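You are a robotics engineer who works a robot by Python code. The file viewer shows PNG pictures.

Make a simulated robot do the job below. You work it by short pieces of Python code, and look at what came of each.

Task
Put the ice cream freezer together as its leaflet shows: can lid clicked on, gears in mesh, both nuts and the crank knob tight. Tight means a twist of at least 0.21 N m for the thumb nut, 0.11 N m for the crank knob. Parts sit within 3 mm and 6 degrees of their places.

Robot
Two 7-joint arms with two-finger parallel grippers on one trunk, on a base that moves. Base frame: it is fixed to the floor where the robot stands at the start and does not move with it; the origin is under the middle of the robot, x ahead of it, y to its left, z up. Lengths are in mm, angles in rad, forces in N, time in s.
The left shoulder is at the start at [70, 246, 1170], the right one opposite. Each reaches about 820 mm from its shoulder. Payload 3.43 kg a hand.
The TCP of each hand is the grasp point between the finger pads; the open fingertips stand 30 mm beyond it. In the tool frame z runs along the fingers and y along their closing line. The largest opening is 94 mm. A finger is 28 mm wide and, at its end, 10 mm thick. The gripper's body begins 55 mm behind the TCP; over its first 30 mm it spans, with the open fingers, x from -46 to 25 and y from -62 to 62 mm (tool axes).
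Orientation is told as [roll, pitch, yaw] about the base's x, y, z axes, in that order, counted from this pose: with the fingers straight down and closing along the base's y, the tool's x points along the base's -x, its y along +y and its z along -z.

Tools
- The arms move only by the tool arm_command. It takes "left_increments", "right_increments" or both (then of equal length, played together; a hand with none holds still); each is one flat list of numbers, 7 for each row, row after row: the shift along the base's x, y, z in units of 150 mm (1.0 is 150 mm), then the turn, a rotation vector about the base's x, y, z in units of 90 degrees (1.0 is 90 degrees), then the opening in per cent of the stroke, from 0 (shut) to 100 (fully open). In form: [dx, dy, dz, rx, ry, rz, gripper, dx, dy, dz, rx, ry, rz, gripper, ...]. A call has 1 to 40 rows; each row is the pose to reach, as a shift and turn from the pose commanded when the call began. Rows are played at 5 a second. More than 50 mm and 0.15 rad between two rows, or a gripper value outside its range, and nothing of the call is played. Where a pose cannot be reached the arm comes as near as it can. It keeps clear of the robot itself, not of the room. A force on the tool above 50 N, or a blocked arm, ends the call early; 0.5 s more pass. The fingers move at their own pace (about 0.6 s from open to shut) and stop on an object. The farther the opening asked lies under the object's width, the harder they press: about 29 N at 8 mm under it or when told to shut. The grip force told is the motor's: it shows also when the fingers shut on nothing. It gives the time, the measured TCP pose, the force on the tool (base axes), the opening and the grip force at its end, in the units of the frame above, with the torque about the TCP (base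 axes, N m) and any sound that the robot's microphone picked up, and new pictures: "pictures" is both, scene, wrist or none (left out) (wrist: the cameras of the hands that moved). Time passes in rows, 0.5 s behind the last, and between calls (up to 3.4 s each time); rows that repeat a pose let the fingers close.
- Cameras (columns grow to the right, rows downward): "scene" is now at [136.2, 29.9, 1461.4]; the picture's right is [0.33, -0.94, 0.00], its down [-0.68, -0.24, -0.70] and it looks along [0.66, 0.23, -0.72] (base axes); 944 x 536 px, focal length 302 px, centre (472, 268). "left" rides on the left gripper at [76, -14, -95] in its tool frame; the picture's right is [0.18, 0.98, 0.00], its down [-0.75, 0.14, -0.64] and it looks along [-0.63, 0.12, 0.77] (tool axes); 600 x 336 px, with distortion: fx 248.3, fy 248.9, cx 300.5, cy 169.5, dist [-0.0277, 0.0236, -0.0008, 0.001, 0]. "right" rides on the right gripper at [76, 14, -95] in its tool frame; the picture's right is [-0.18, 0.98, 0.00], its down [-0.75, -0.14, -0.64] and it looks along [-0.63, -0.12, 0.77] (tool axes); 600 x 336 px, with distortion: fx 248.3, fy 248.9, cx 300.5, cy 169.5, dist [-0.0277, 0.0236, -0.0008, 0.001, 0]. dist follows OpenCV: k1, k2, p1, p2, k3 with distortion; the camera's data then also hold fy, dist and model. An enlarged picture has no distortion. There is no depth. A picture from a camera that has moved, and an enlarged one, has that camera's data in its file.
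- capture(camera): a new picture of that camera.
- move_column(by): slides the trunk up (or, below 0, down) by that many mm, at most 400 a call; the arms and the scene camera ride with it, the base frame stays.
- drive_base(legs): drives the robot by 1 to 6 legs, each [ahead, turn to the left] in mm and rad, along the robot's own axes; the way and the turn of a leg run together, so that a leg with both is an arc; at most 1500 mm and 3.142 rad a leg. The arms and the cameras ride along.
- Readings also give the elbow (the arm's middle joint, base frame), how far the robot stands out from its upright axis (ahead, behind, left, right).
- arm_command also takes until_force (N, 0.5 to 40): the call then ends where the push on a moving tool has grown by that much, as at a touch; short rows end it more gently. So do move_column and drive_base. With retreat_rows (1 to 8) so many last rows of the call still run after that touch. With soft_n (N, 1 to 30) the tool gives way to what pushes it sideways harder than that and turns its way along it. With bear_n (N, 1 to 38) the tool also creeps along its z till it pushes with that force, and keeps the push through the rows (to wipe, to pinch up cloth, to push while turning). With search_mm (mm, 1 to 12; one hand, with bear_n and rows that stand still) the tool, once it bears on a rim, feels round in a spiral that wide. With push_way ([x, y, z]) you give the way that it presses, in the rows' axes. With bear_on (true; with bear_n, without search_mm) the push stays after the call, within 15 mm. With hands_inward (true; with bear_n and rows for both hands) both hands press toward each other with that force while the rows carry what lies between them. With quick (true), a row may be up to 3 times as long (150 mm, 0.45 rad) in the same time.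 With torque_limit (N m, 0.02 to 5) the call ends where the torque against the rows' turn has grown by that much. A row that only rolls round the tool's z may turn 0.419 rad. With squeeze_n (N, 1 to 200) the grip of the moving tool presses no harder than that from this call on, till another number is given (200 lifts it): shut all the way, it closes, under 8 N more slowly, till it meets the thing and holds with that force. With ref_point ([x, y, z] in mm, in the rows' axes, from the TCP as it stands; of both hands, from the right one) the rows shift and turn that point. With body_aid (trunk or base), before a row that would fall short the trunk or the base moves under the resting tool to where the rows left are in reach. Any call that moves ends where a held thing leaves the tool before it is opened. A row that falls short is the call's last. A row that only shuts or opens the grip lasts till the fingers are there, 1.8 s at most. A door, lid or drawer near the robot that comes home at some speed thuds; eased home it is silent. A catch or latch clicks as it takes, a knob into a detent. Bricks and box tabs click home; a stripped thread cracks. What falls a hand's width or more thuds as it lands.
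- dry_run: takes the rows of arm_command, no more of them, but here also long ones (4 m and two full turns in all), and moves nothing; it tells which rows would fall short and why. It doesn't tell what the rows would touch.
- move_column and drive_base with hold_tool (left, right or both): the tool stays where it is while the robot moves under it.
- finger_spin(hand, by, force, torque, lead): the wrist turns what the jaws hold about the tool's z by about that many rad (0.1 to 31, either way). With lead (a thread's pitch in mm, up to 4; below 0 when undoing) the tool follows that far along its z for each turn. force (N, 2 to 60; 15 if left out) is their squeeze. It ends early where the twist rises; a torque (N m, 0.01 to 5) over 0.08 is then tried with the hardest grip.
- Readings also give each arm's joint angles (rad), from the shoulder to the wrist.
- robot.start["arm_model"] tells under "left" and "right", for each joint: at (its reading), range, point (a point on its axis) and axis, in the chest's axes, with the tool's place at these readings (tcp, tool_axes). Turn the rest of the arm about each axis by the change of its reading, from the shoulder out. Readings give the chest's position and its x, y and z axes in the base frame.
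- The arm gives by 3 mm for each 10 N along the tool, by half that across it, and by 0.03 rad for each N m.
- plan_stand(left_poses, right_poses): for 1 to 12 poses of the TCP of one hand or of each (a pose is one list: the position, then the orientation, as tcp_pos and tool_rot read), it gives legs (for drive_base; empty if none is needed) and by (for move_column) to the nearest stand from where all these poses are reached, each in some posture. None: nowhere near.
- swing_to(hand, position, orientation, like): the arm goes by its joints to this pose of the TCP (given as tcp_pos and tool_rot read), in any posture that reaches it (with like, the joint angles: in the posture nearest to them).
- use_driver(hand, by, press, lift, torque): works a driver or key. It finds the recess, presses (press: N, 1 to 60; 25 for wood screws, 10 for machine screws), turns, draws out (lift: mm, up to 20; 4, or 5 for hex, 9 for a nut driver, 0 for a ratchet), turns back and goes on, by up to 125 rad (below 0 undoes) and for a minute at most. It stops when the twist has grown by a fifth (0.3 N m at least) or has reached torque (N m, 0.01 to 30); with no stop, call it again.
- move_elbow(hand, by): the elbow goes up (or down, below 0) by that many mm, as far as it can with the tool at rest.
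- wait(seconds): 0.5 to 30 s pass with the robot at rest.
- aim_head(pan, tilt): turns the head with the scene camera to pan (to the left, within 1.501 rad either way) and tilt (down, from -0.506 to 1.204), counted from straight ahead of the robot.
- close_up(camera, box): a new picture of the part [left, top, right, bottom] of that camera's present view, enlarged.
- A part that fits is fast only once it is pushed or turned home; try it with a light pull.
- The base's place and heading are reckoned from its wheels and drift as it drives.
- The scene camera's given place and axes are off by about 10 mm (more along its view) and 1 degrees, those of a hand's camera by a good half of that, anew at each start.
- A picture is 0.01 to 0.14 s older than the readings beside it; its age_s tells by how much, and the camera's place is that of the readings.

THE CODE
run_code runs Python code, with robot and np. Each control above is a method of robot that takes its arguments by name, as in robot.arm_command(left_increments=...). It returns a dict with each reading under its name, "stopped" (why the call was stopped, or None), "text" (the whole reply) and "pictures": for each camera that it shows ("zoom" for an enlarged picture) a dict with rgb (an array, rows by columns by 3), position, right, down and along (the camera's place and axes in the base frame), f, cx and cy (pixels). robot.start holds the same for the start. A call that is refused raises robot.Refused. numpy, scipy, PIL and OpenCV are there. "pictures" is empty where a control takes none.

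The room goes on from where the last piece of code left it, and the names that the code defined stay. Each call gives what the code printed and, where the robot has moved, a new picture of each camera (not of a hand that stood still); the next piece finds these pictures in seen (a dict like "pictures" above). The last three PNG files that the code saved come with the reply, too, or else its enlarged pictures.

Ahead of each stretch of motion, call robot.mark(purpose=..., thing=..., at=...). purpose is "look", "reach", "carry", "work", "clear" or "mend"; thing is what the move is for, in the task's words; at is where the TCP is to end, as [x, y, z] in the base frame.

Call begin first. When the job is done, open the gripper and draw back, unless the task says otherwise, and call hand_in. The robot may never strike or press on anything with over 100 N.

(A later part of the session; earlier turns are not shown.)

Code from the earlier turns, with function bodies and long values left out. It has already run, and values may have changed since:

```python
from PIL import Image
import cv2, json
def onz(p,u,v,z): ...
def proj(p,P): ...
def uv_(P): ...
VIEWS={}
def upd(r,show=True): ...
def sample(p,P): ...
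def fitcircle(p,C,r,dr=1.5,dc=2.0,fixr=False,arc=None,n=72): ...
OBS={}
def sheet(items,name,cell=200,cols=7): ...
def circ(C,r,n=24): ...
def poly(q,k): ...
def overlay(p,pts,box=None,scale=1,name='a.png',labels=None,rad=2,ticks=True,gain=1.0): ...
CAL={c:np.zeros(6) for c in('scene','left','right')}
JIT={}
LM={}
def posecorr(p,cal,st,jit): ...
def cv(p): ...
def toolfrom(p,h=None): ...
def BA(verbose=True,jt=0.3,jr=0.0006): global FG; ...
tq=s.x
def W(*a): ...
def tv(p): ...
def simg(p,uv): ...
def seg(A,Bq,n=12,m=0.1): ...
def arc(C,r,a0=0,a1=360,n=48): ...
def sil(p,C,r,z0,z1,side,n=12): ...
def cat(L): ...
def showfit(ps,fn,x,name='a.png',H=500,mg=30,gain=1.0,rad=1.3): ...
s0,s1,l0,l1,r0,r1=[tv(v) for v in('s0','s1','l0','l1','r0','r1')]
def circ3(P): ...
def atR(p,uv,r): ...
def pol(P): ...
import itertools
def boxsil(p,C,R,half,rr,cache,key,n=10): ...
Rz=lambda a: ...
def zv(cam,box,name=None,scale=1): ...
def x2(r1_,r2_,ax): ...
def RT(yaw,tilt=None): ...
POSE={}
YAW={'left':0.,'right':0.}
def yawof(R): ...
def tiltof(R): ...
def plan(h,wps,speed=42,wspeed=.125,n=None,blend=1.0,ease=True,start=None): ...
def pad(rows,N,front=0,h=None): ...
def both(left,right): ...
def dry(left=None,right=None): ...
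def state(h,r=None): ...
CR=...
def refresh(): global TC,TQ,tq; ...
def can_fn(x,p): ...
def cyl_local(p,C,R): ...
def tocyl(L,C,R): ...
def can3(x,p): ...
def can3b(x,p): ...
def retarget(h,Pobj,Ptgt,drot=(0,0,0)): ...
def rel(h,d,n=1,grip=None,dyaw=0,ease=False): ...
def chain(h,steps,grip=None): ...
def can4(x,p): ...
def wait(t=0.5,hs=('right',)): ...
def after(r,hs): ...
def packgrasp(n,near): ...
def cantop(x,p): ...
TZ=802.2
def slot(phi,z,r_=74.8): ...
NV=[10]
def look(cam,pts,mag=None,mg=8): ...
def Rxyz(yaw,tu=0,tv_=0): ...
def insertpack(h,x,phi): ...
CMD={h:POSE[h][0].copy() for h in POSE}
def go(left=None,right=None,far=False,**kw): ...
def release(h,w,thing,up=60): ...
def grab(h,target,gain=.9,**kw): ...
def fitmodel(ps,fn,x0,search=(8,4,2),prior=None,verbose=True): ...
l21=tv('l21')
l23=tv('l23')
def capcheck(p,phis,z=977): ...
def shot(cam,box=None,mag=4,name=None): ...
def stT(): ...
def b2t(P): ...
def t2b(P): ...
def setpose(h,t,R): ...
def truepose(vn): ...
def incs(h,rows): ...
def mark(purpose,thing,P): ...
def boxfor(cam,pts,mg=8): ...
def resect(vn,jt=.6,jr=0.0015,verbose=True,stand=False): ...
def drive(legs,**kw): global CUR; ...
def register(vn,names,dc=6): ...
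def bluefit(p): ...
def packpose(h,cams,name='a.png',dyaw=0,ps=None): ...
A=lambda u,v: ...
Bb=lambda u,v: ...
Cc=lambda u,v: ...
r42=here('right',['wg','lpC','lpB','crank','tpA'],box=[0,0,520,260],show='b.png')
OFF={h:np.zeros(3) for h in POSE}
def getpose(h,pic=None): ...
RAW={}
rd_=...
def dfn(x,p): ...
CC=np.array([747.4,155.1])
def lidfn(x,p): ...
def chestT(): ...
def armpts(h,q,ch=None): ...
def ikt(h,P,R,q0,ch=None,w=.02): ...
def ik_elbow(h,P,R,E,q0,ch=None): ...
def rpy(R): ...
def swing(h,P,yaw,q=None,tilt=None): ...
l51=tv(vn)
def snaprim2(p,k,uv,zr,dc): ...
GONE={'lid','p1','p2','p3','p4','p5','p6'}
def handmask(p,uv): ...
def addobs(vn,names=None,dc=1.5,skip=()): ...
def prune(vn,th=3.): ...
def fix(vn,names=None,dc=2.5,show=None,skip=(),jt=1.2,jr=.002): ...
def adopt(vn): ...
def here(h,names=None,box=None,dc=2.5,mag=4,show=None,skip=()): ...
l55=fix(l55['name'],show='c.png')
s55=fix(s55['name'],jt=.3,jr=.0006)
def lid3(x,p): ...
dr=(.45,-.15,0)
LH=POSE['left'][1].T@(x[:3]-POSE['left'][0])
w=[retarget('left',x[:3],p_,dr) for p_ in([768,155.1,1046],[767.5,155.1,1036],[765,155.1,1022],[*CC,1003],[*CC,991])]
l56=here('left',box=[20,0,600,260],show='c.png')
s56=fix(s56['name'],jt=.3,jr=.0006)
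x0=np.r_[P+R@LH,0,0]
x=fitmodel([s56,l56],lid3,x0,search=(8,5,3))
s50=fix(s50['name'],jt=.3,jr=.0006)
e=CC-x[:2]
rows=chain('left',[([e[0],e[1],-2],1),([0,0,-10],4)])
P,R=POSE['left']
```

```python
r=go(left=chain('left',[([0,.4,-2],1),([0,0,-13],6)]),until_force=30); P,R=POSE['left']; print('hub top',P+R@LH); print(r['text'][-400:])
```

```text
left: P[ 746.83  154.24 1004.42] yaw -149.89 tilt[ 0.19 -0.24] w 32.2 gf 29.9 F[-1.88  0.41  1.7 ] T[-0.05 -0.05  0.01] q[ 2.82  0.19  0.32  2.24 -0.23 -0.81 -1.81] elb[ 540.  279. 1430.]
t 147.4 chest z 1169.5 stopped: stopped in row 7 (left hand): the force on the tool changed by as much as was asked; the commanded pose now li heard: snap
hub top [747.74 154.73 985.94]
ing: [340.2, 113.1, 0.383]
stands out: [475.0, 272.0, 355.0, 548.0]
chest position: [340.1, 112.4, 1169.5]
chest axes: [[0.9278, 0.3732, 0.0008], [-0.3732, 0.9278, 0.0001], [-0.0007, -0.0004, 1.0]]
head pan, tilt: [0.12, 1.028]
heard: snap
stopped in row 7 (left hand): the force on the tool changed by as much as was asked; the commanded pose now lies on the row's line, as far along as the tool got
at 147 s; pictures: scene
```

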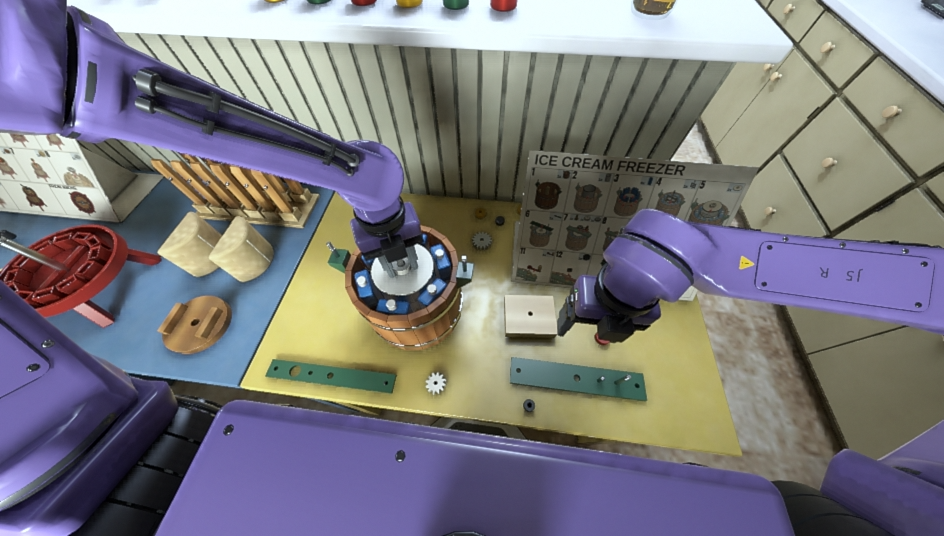

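```python
r=go(left=chain('left',[([0,0,2.2],2),([0,0,0],3)])); print(r['text'][-300:])
l57=here('left',box=[20,0,600,260],skip=('tpC',)); s57=look('scene',[slot(a,z,110) for a in range(0,360,45) for z in(971,1010)]); s57=fix(s57['name'],jt=.3,jr=.0006)
P,R=POSE['left']; x0=np.r_[P+R@LH,0,0]; print(x0)
x=fitmodel([s57,l57],lid3,x0,search=(8,5,3)); showfit([s57,l57],lid3,x,'a.png',600); LX=x
```

```text
left: P[ 747.1   155.53 1003.66] yaw -150.03 tilt[ 0.05 -0.12] w 32.2 gf 29.1 F[ 0.01 -0.54 -3.  ] T[-0.1  -0.09 -0.01] q[ 2.82  0.2   0.32  2.24 -0.23 -0.81 -1.82] elb[ 542.  276. 1433.]
t 148.7 chest z 1171.4 stopped:  left_mean force: [0.28, -0.99, -2.89] right_mean force: [-0.19, 0.07, 0.08]
  lag left [ 0.27  1.29 -2.96] miss [ 0.27  1.29 -2.96]
[2.094, -2.269]
trunk travel left (down, up): [-751.0, 89.0]
robot x, y, heading: [340.2, 113.2, 0.383]
stands out: [475.0, 272.0, 356.0, 548.0]
chest position: [340.3, 112.9, 1171.4]
chest axes: [[0.9277, 0.3732, -0.0003], [-0.3732, 0.9277, 0.0001], [0.0003, 0.0, 1.0]]
head pan, tilt: [0.12, 1.028]
l116 shift [-0.46  0.    0.56] rot deg [ 0.03 -0.02 -0.03] stand [ 1.88 -0.89] -0.16 med 0.95 []
  used ['tpI', 'tpP', 'crank', 'rim1', 'rim2', 'rim10', 'rim11', 'rim12'] dropped ['rim3']
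left true TCP [ 747.47  155.18 1004.22] yaw -150.02 [ 0.08 -0.17]
s117 shift [ 0.01 -0.01 -0.03] rot deg [-0.  0. -0.] stand [ 1.88 -0.89] -0.16 med 0.3 []
  used ['rim1', 'rim2', 'rim3', 'rim10', 'rim11', 'rim12', 'rim13', 'rim14', 'rim15', 'rim16'] dropped []
[748.36 155.63 985.74   0.     0.  ]
[748.29 155.6  985.43  -0.1    0.32] med res 0.51 n 169
at 149 s; pictures: scene, a.png
```

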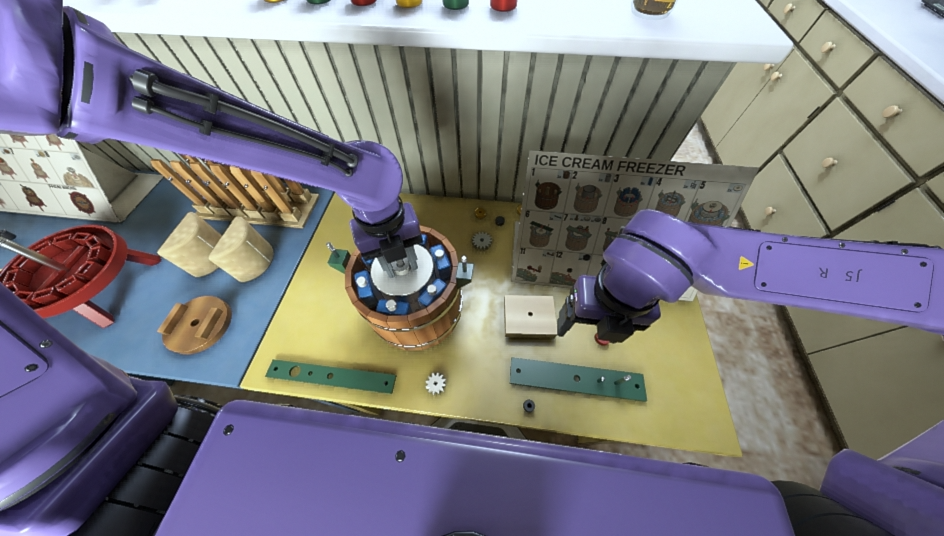

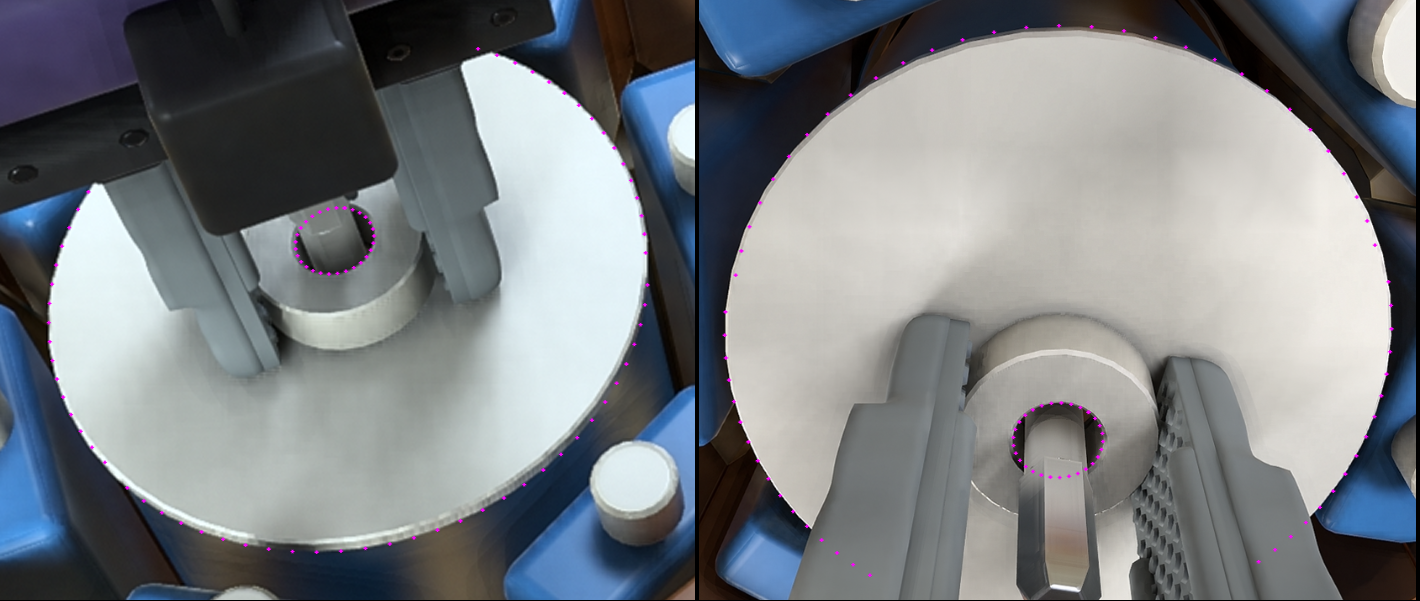

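```python
LIDC=x[:3].copy()
r=go(left=chain('left',[([0,0,-1.2],1)])); r=release('left',46,'can lid'); P=POSE['left'][0]
getpose('right'); CMD['right']=POSE['right'][0].copy()
la,lb,lc=[uv_(LM[n]) for n in('lpA','lpB','lpC')]; ang=np.degrees(np.arctan2(*(la-lb)[[1,0]])); ylp=ang-180; print(ylp)
glp=lc+(la-lc)/np.linalg.norm(la-lc)*14; glp[2]=TZ+1.0+30
ll=plan('left',[(P+[0,0,70],-150,46),([800,250,1085],-140,60),([850,370,1085],-120,66)],blend=.7)
rr=plan('right',[([650,-180,930],-120,70),(glp+[3,0,50],ylp,68),(glp+[0,0,22],ylp,68)],blend=.7)
d=dry(ll,rr); d2=dry(right=np.vstack([rr,np.r_[glp,rr[-1,3:]]]))
if 'every row' in d['text'] and 'every row' in d2['text']:
    mark('reach','lower plate',glp); r=go(ll,rr,far=True)
```

```text
left: P[ 747.49  155.   1004.19] yaw -149.98 tilt[ 0.09 -0.11] w 32.2 gf 29.0 F[-1.27 -0.79 -2.3 ] T[-0.09 -0.07 -0.01] q[ 2.82  0.19  0.32  2.24 -0.23 -0.81 -1.82] elb[ 542.  276. 1433.]
t 149.1 chest z 1171.5 stopped: 
  lag left [ 0.3   1.11 -1.79] miss [ 0.03 -0.18  1.17]
left: P[ 747.81  154.86 1004.21] yaw -149.98 tilt[ 0.13 -0.17] w 46.1 gf 0.1 F[0.  0.  0.5] T[ 0.   -0.02 -0.04] q[ 2.82  0.19  0.32  2.24 -0.23 -0.81 -1.82] elb[ 541.  277. 1432.]
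t 149.8 chest z 1171.5 stopped:  left_mean force: [-0.75, -0.23, -0.24] right_mean force: [-0.1, 0.08, -0.06]
  lag left [ 0.61  0.97 -1.77] miss [ 0.31 -0.14  0.02]
-89.6813015998076
{'left': 15, 'right': 15} right hand would fall short: row 3, 4, 5, 6, 7, 8, 9, 10, 11, 12, 13, 14, 15 (row 3: joint 4 at its end (1 is at the shoulder); short by 10.0 mm and 0.122 rad; the last pose is in reach with the trunk moved by 50.0 mm; with body_aid the robot looks for a place from which the rows are in reach)
{'right': 16} right hand would fall short: row 3, 4, 5, 6, 7, 8, 9, 10, 11, 12, 13, 14, 15 (row 3: joint 4 at its end (1 is at the shoulder); short by 6.0 mm and 0.07 rad; another posture of the arm reaches the last pose; with body_aid the robot looks for a place from which the rows are in reach)
at 150 s; pictures: scene, left
```

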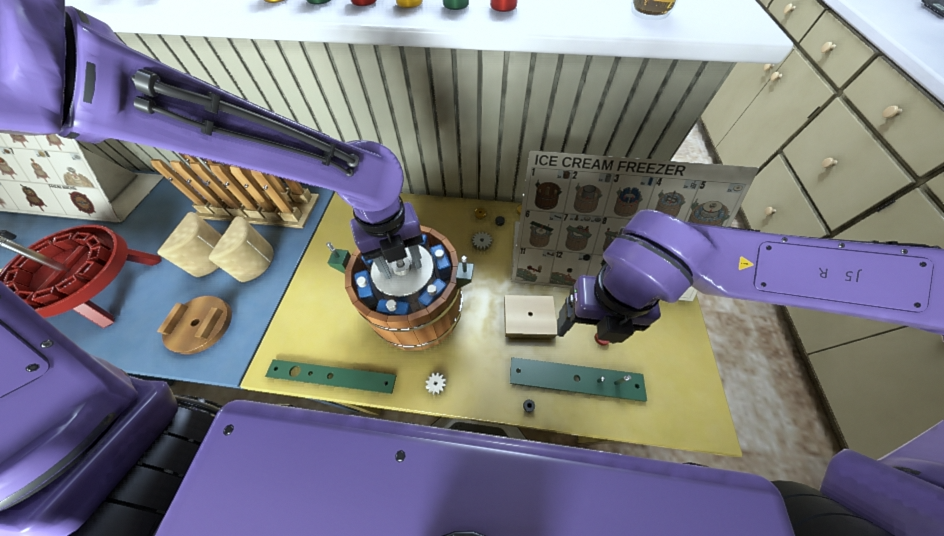

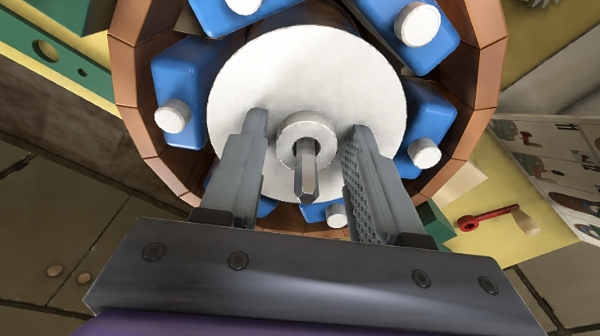

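```python
l58=here('left',box=[20,0,600,260],skip=('tpC',),mag=4)
def column(by):
    r=upd(robot.move_column(by=by),False)
    for h in POSE: P0=POSE[h][0].copy(); getpose(h); CMD[h]=CMD[h]+POSE[h][0]-P0; state(h)
    print('chest',b2t(r['chest position']),r['stopped']); return r
mark('clear','can lid',POSE['left'][0]+[0,0,50]); r=column(50); P=POSE['left'][0]
ll=plan('left',[(P+[0,0,28],-150,46),([800,250,1090],-140,60),([850,370,1090],-120,66)],blend=.5)
rr=plan('right',[([680,-172,1020],-165,70),([672,-178,930],-125,70),(glp+[6,0,50],ylp,68),(glp+[0,0,22],ylp,68)],blend=.7)
d=dry(ll,rr); d2=dry(right=np.vstack([rr,np.r_[glp,rr[-1,3:]]]))
if 'every row' in d['text'] and 'every row' in d2['text']:
    mark('reach','lower plate',glp); r=go(ll,rr,far=True)
    r59=here('right',show='c.png'); overlay(r59,[],None,.6,'a.png')
```

```text
l118 shift [-0.49 -0.09  0.58] rot deg [ 0.05 -0.01 -0.04] stand [ 1.88 -0.89] -0.16 med 1.06 []
  used ['tpI', 'tpP', 'crank', 'rim1', 'rim2', 'rim10', 'rim11', 'rim12'] dropped ['tpA', 'rim3']
left true TCP [ 747.78  154.8  1004.22] yaw -149.99 [ 0.18 -0.2 ]
left: P[ 747.08  153.39 1053.31] yaw -149.96 tilt[ 0.17 -0.07] w 46.1 gf 0.0 F[-0.38 -0.71  0.2 ] T[-0.01 -0.02  0.01] q[ 2.82  0.19  0.32  2.24 -0.23 -0.81 -1.82] elb[ 540.  274. 1484.]
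right: P[ 666.22 -171.58 1057.57] yaw -180.10 tilt[0.08 0.26] w 70.1 gf 0.2 F[ 0.03 -0.76  0.1 ] T[ 0.    0.01 -0.01] q[2.01 1.02 1.27 2.51 1.24 1.73 0.92] elb[ 596. -495. 1288.]
chest [ 359.4   -19.68 1220.9 ] None
{'left': 16, 'right': 16} every row is in reach
{'right': 17} every row is in reach
left: P[ 851.8   372.53 1087.39] yaw -120.14 tilt[ 0.19 -0.11] w 66.1 gf 0.0 F[-0.69  0.16  0.4 ] T[-0.01 -0.05  0.01] q[ 2.72  0.44 -0.09  1.73 -0.14 -1.13 -1.81] elb[ 558.  357. 1443.]
right: P[ 628.46 -190.48  855.18] yaw -89.64 tilt[-0.27 -0.01] w 68.4 gf 0.0 F[-0.47  0.72 -0.2 ] T[-0.01 -0.05 -0.01] q[ 1.74  0.84  0.71  2.44  0.7   1.21 -0.2 ] elb[ 641. -463. 1232.]
t 154.8 chest z 1221.2 stopped: 
  lag left [ 1.8   2.53 -2.61] miss [ 1.8   2.53 -2.61]
  lag right [-2.07 -1.24 -0.02] miss [-2.07 -1.24 -0.02]
r119 shift [ 1.66  0.01 -0.21] rot deg [ 0.01 -0.03  0.02] stand [ 1.88 -0.89] -0.16 med 0.14 []
  used ['lpC'] dropped []
right true TCP [ 629.6  -188.97  856.09] yaw -89.60 [-0.23 -0.05]
at 155 s; pictures: scene, right, left, c.png, a.png
```

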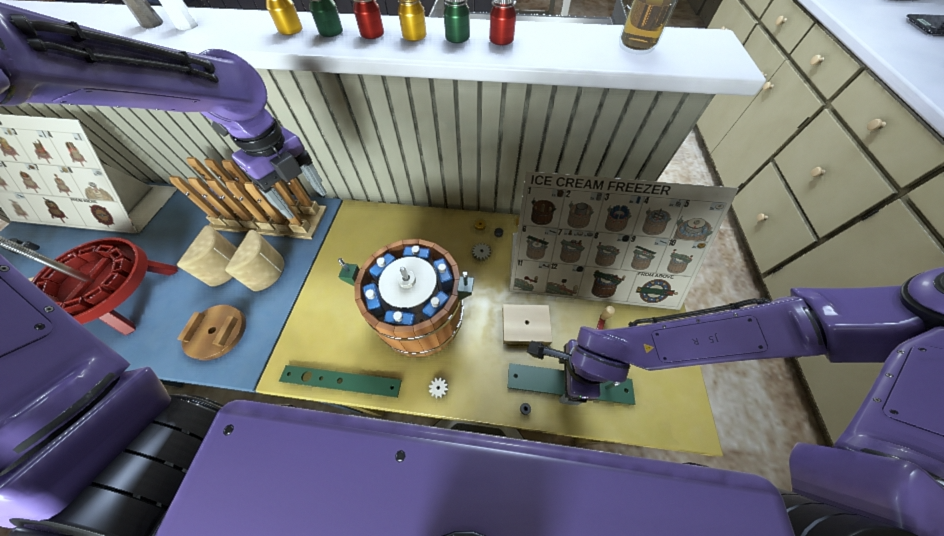

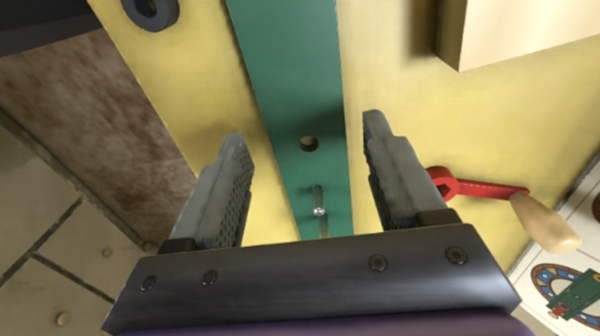

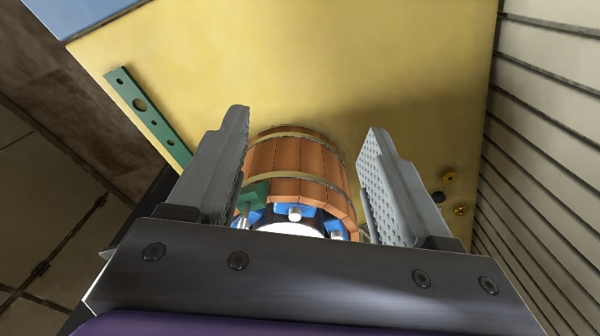

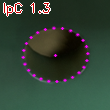

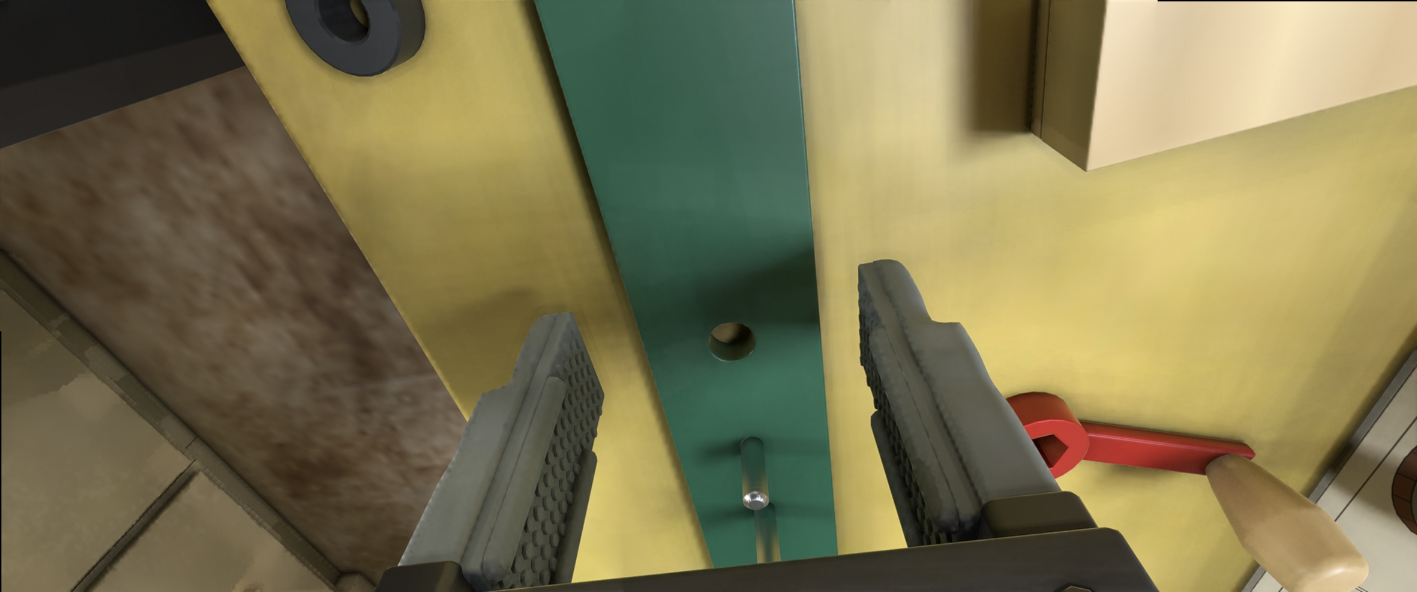

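```python
s60=look('scene',[slot(a,z,135) for a in range(0,360,45) for z in(971,1030)]); s60=fix(s60['name'],jt=.4,jr=.0008)
def studfn(x,p):
    d=np.degrees(np.arctan2(x[1]-p['position'][1],x[0]-p['position'][0]))
    return [sil(p,x[:2],x[3],992,1008,s,10) for s in(-1,1)]+[arc([x[0],x[1],x[2]],x[4],d-70,d+70,10),arc([x[0],x[1],x[5]],x[3],d+110,d+250,10)]
SL=fitmodel([s60,s1,l23,l21,rd_,l51],studfn,[747.4,273.3,1029.5,3.9,3,987.5],search=(6,3,2)); SR=fitmodel([s60,s1,r35,rd_,r42,s40],studfn,[747.6,37.6,1029.5,3.9,3,987.5],search=(6,3,2))
a=showfit([s60,l23,rd_],studfn,SL,None,300); b2=showfit([s60,r35,rd_],studfn,SR,None,300); Image.fromarray(np.hstack([a,b2])).save('a.png')
uv=proj(s60,[*CC,1022]); uv2=proj(l58,[*CC,1022])
Image.fromarray(np.hstack([overlay(s60,[uv],[uv[0]-50,uv[1]-50,uv[0]+50,uv[1]+50],6,None),overlay(l58,[uv2],[uv2[0]-100,uv2[1]-100,uv2[0]+100,uv2[1]+100],3,None)])).save('b.png')
glp[2]=833.6; e=glp-POSE['right'][0]
r=go(right=chain('right',[([e[0],e[1],-12],1),([0,0,e[2]+12],2)]))
```

```text
s120 shift [-0.03 -0.05  0.08] rot deg [ 0.  0. -0.] stand [ 1.88 -0.89] -0.16 med 0.64 []
  used ['nut1', 'rim1', 'rim2', 'rim3', 'rim4', 'rim5', 'rim6', 'rim7', 'rim10', 'rim11', 'rim12', 'rim13', 'rim14', 'rim15', 'rim16'] dropped []
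[ 747.19  273.64 1029.99    4.      2.98  988.67] med res 0.25 n 236
[ 747.52   37.79 1029.25    3.79    3.49  988.54] med res 0.39 n 216
right: P[ 631.45 -187.45  834.27] yaw -89.70 tilt[-0.15  0.01] w 68.4 gf 0.1 F[0.26 0.11 0.7 ] T[-0.04 -0.    0.03] q[ 1.67  0.81  0.7   2.38  0.66  1.18 -0.17] elb[ 647. -458. 1221.]
t 155.9 chest z 1221.2 stopped: 
  lag right [-1.14  0.55  0.65] miss [0.93 1.79 0.67]
at 156 s; pictures: scene, right, a.png, b.png
```

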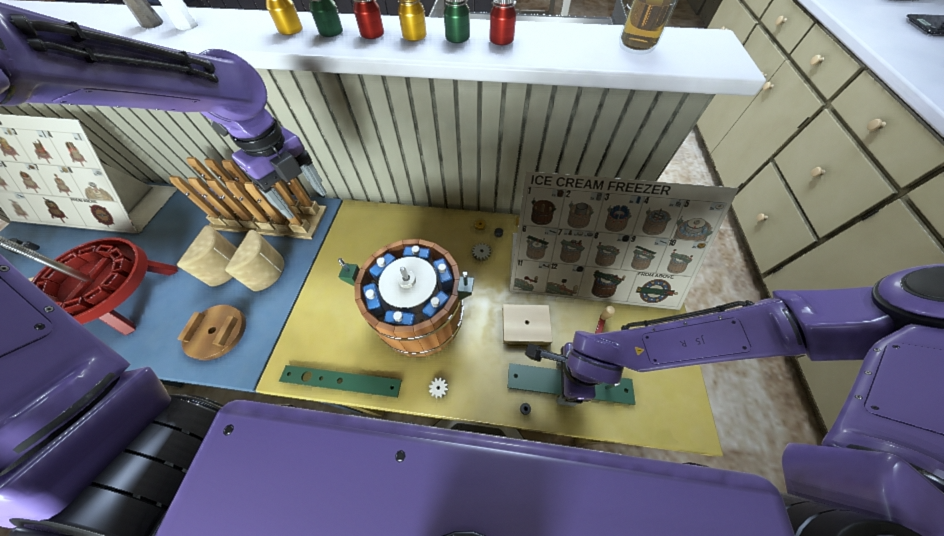

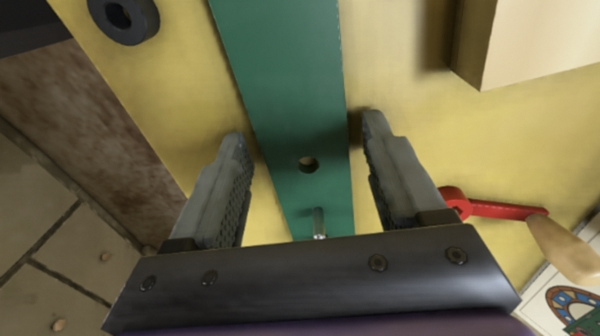

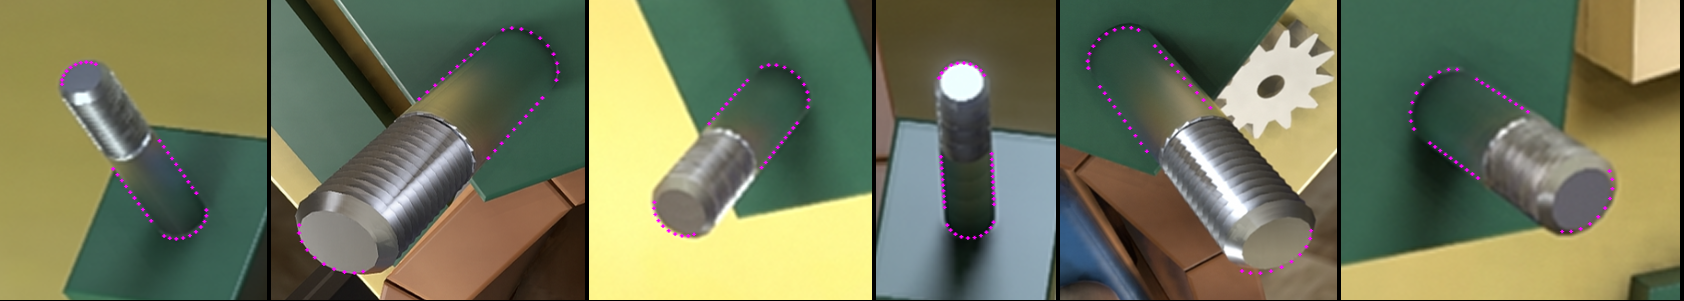

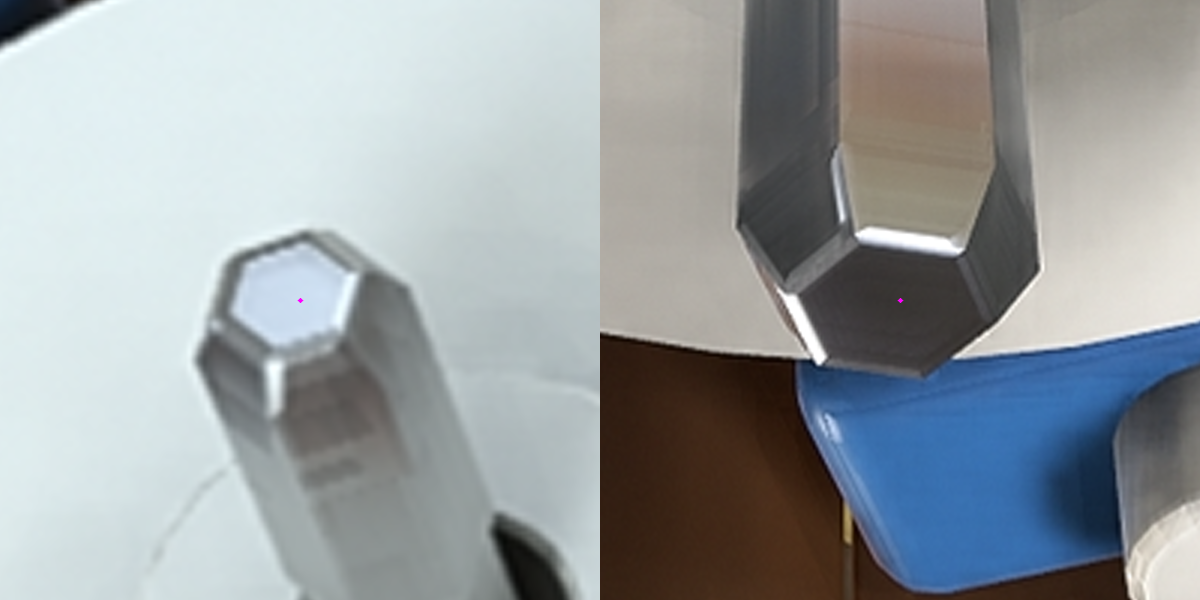

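```python
r61=here('right',['lpC','sp1'],box=[80,0,480,250]); 
e=glp-POSE['right'][0]; e[1]=0
r=go(right=chain('right',[(e,1),([0,0,0],1,0,0)]) if np.abs(e).max()>.7 else chain('right',[([0,0,0],1,0,0)]))
P,R=POSE['right']; HP={n:R.T@(uv_(LM[n])-P) for n in('lpA','lpB','lpC')}; print(HP); GONE|={'lpA','lpB','lpC'}
SC=(SL[:2]+SR[:2])/2; ys=np.degrees(np.arctan2(*(SL[:2]-SR[:2])[[1,0]]))-180; print(SC,ys)
hv=np.r_[SC[0],SC[1]+(P[1]-lc[1]),1029.7+7+(P[2]-802.6)]
rows=plan('right',[(P+[0,6,40],ylp),([635,-115,930],ylp),([640,-60,1050],ylp),([690,40,hv[2]+18],ys),(hv+[0,0,18],ys),(hv,ys)],speed=36,blend=.6)
d=dry(right=rows)
if 'every row' in d['text'] and 48<r['right_gripper_width']<57:
    mark('carry','lower plate',hv); r=go(right=rows,far=True)
    s62=look('scene',[[747+a,156+b_,z] for a in(-110,110) for b_ in(-140,140) for z in(971,1050)]); s62=fix(s62['name'],jt=.4,jr=.0008)
    r62=here('right',show='c.png'); overlay(r62,[],None,.6,'a.png'); overlay(s62,[],None,1.1,'b.png')
```

```text
r121 shift [ 0.68 -0.26  1.01] rot deg [-0.   -0.    0.03] stand [ 1.88 -0.89] -0.16 med 0.17 []
  used ['lpC', 'sp1'] dropped []
right true TCP [ 630.81 -187.81  834.97] yaw -89.63 [-0.12 -0.  ]
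right: P[ 630.72 -188.94  833.6 ] yaw -89.68 tilt[-0.27  0.03] w 51.7 gf 29.3 F[-1.21 -2.    3.6 ] T[-0.11 -0.07  0.06] q[ 1.67  0.81  0.7   2.38  0.65  1.17 -0.17] elb[ 647. -458. 1221.]
t 157.0 chest z 1221.2 stopped: 
  lag right [-0.95 -0.58  0.65] miss [ 0.19 -1.13  0.  ]
{'lpA': array([103.71,  -0.16,  24.44]), 'lpB': array([-132.22,   -0.17,   25.55]), 'lpC': array([-14.18,  -0.18,  24.99])}
[747.36 155.72] -89.92094620800806
{'right': 17} every row is in reach
right: P[ 746.57  169.56 1069.06] yaw -89.61 tilt[0.37 0.09] w 51.7 gf 28.3 F[-0.28  0.11 -4.1 ] T[ 0.04  0.03 -0.01] q[ 1.89 -0.26  1.38  1.28  1.45  1.68 -0.6 ] elb[ 693. -158. 1304.]
t 160.9 chest z 1221.4 stopped: 
  lag right [-0.79 -0.46  1.36] miss [-0.79 -0.46  1.36]
s122 shift [ 0.06 -0.   -0.05] rot deg [ 0.  0. -0.] stand [ 1.88 -0.89] -0.16 med 0.5 []
  used ['gg', 'nut1', 'rim2', 'rim3', 'rim4', 'rim10', 'rim11', 'rim12', 'rim13', 'rim14', 'rim15', 'rim16'] dropped []
r123 shift [-1.    0.38  0.35] rot deg [ 0.05 -0.03  0.03] stand [ 1.88 -0.89] -0.16 med 0.54 []
  used ['tpA', 'gg', 'nut1', 'rim3', 'rim4', 'rim5', 'rim11', 'rim12', 'rim13', 'nut2', 'sp2'] dropped ['wg']
right true TCP [ 745.26  170.05 1068.58] yaw -89.58 [0.44 0.04]
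at 161 s; pictures: scene, right, c.png, a.png, b.png
```

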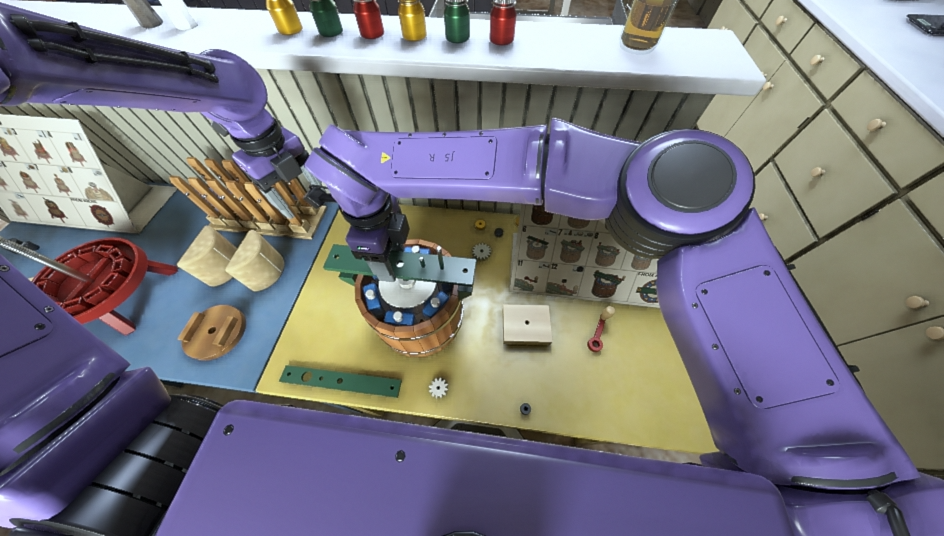

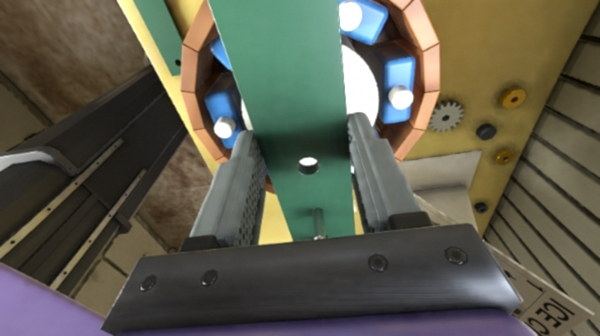

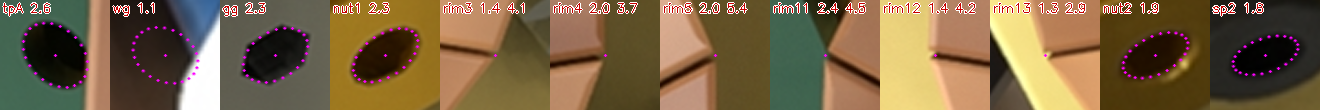

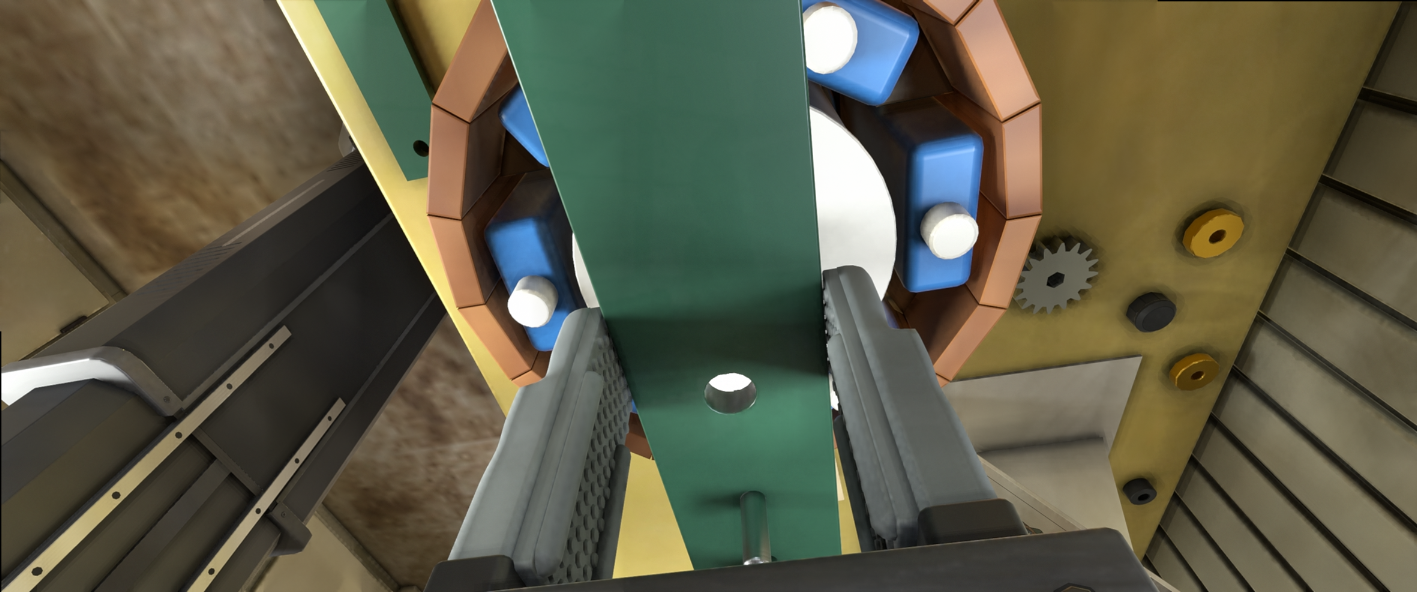

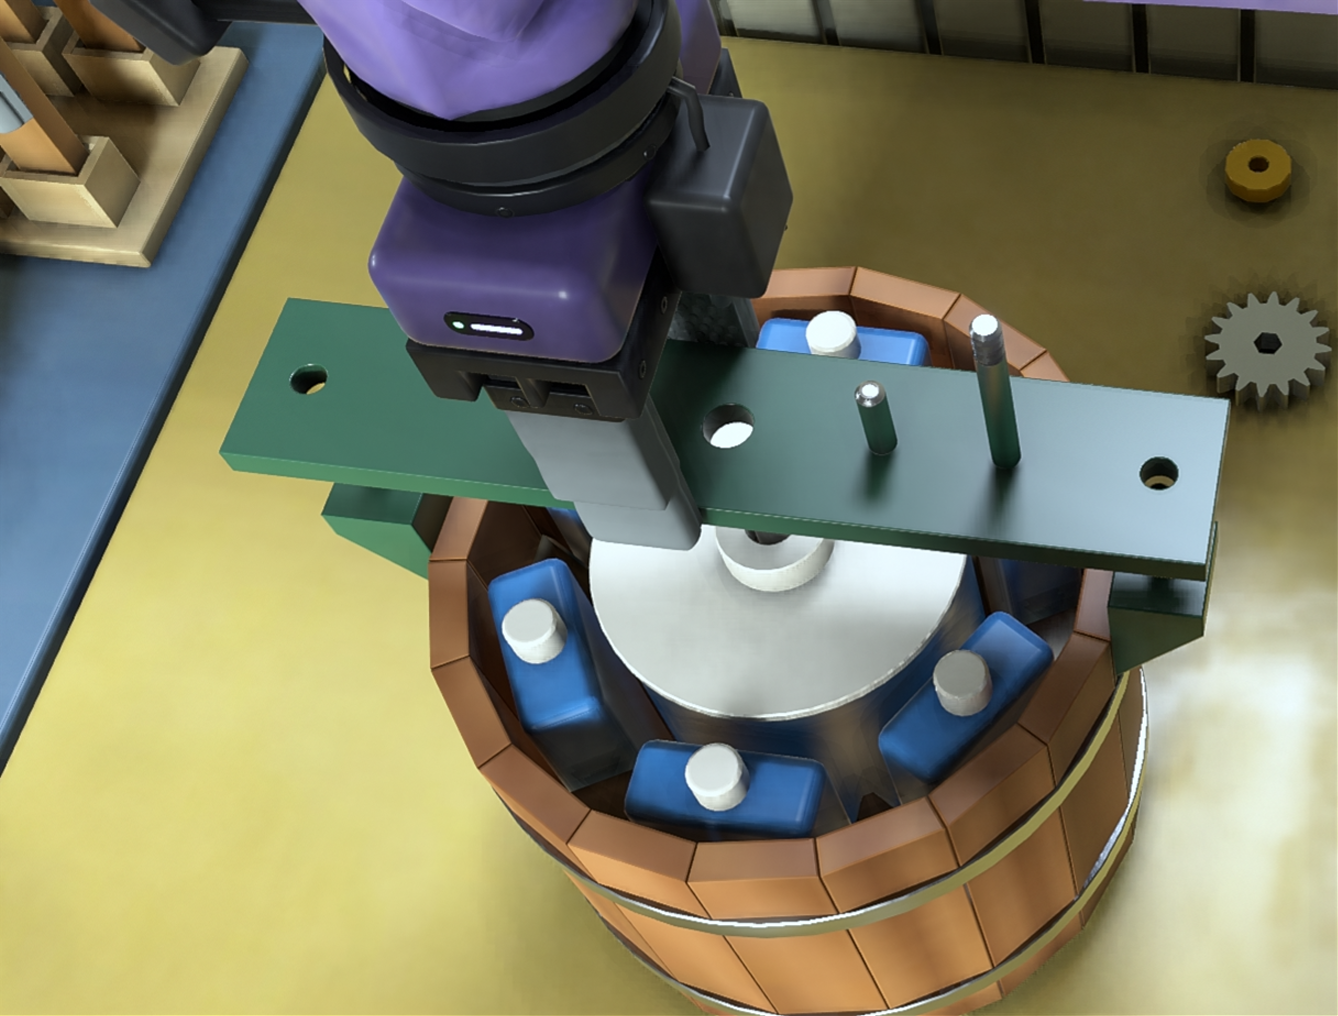

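```python
import inspect
print({k:(uv_(v).round(1).tolist(),CR.get(k)) for k,v in LM.items() if k not in GONE})
```

```text
{'tpA': ([570.4, 179.0, 806.9], 4.45), 'tpC': ([569.0, 296.8, 806.9], 6.45), 'tpI': ([568.5, 339.5, 806.9], 4.45), 'tpP': ([568.0, 373.2, 806.9], 11.4), 'tpB': ([567.7, 414.6, 806.9], 4.45), 'wg': ([583.0, 78.5, 810.8], 4.2), 'sp1': ([567.1, -109.6, 812.4], 4.75), 'crank': ([724.7, -263.4, 812.6], 15.8), 'gg': ([948.8, 27.9, 810.7], 5.25), 'nut1': ([1041.7, 43.0, 812.2], 4.1), 'rim0': ([765.3, 54.0, 970.7], None), 'rim1': ([800.3, 64.0, 970.7], None), 'rim2': ([828.2, 87.8, 970.9], None), 'rim3': ([847.0, 119.3, 970.7], None), 'rim4': ([853.4, 155.8, 970.7], None), 'rim5': ([846.5, 191.8, 970.9], None), 'rim6': ([828.3, 223.6, 970.8], None), 'rim7': ([800.2, 247.4, 970.7], None), 'rim10': ([694.0, 247.1, 970.8], None), 'rim11': ([666.4, 223.8, 970.6], None), 'rim12': ([648.1, 192.0, 970.6], None), 'rim13': ([641.5, 155.9, 970.7], None), 'rim14': ([647.8, 119.7, 970.7], None), 'rim15': ([666.2, 87.7, 970.7], None), 'rim16': ([694.4, 64.0, 970.8], None), 'rim17': ([729.1, 51.7, 970.8], None), 'leaf0': ([963.6, -105.1, 1022.8], None), 'leaf1': ([910.8, -102.1, 931.1], None), 'leaf2': ([860.6, -99.1, 843.8], None), 'leaf3': ([964.2, -266.5, 1021.5], None), 'leaf4': ([911.4, -259.4, 929.8], None), 'leaf5': ([861.2, -252.6, 842.6], None), 'leaf6': ([964.8, -427.7, 1020.2], None), 'leaf7': ([912.0, -416.5, 928.6], None), 'leaf8': ([861.9, -405.8, 841.5], None), 'nut2': ([1066.9, -72.3, 812.5], 4.1), 'sp2': ([1066.4, -210.9, 812.4], 4.75)}
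at 161 s; pictures: none, as the robot has not moved
```

```python
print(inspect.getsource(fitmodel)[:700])
P,R=POSE['right']
H0={k:P+R@v for k,v in HP.items()}; print(H0)
def platem(x,p):
    C=np.array(x[:3]); Rm=Rxyz(x[3],x[4],x[5]); L=[]
    for d,r in((118,4.75),(0,6.75),(-118,4.75)):
        if p['cam']!='scene' and d<0: continue
        L.append(arc([0,d,0],r,0,350,24))
    return tocyl(L,C,Rm)
x0=np.r_[H0['lpC'],0.42,0.17,0]
showfit([s62,r62],platem,x0,'a.png',H=300)
im1=overlay(s62,proj(s62,cat(platem(x0,s62))[0]),None,1.0,'b.png',rad=.8)
im1=overlay(r62,proj(r62,cat(platem(x0,r62))[0]),None,.6,'c.png',rad=.8)
```

```text
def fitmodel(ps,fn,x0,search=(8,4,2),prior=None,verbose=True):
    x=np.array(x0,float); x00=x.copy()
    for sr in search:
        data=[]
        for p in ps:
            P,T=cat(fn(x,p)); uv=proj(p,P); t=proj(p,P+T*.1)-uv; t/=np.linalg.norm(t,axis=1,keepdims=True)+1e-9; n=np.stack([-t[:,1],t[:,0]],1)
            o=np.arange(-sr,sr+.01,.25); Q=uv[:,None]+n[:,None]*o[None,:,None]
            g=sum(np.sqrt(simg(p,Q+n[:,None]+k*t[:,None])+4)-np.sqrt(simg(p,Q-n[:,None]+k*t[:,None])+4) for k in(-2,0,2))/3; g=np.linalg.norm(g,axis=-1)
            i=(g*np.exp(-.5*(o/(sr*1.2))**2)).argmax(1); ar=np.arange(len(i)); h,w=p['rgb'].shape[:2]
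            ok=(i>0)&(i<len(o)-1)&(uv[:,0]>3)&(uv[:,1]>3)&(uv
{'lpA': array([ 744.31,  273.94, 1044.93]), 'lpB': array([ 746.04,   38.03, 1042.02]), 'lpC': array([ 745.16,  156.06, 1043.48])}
at 161 s; pictures: a.png, b.png, c.png
```

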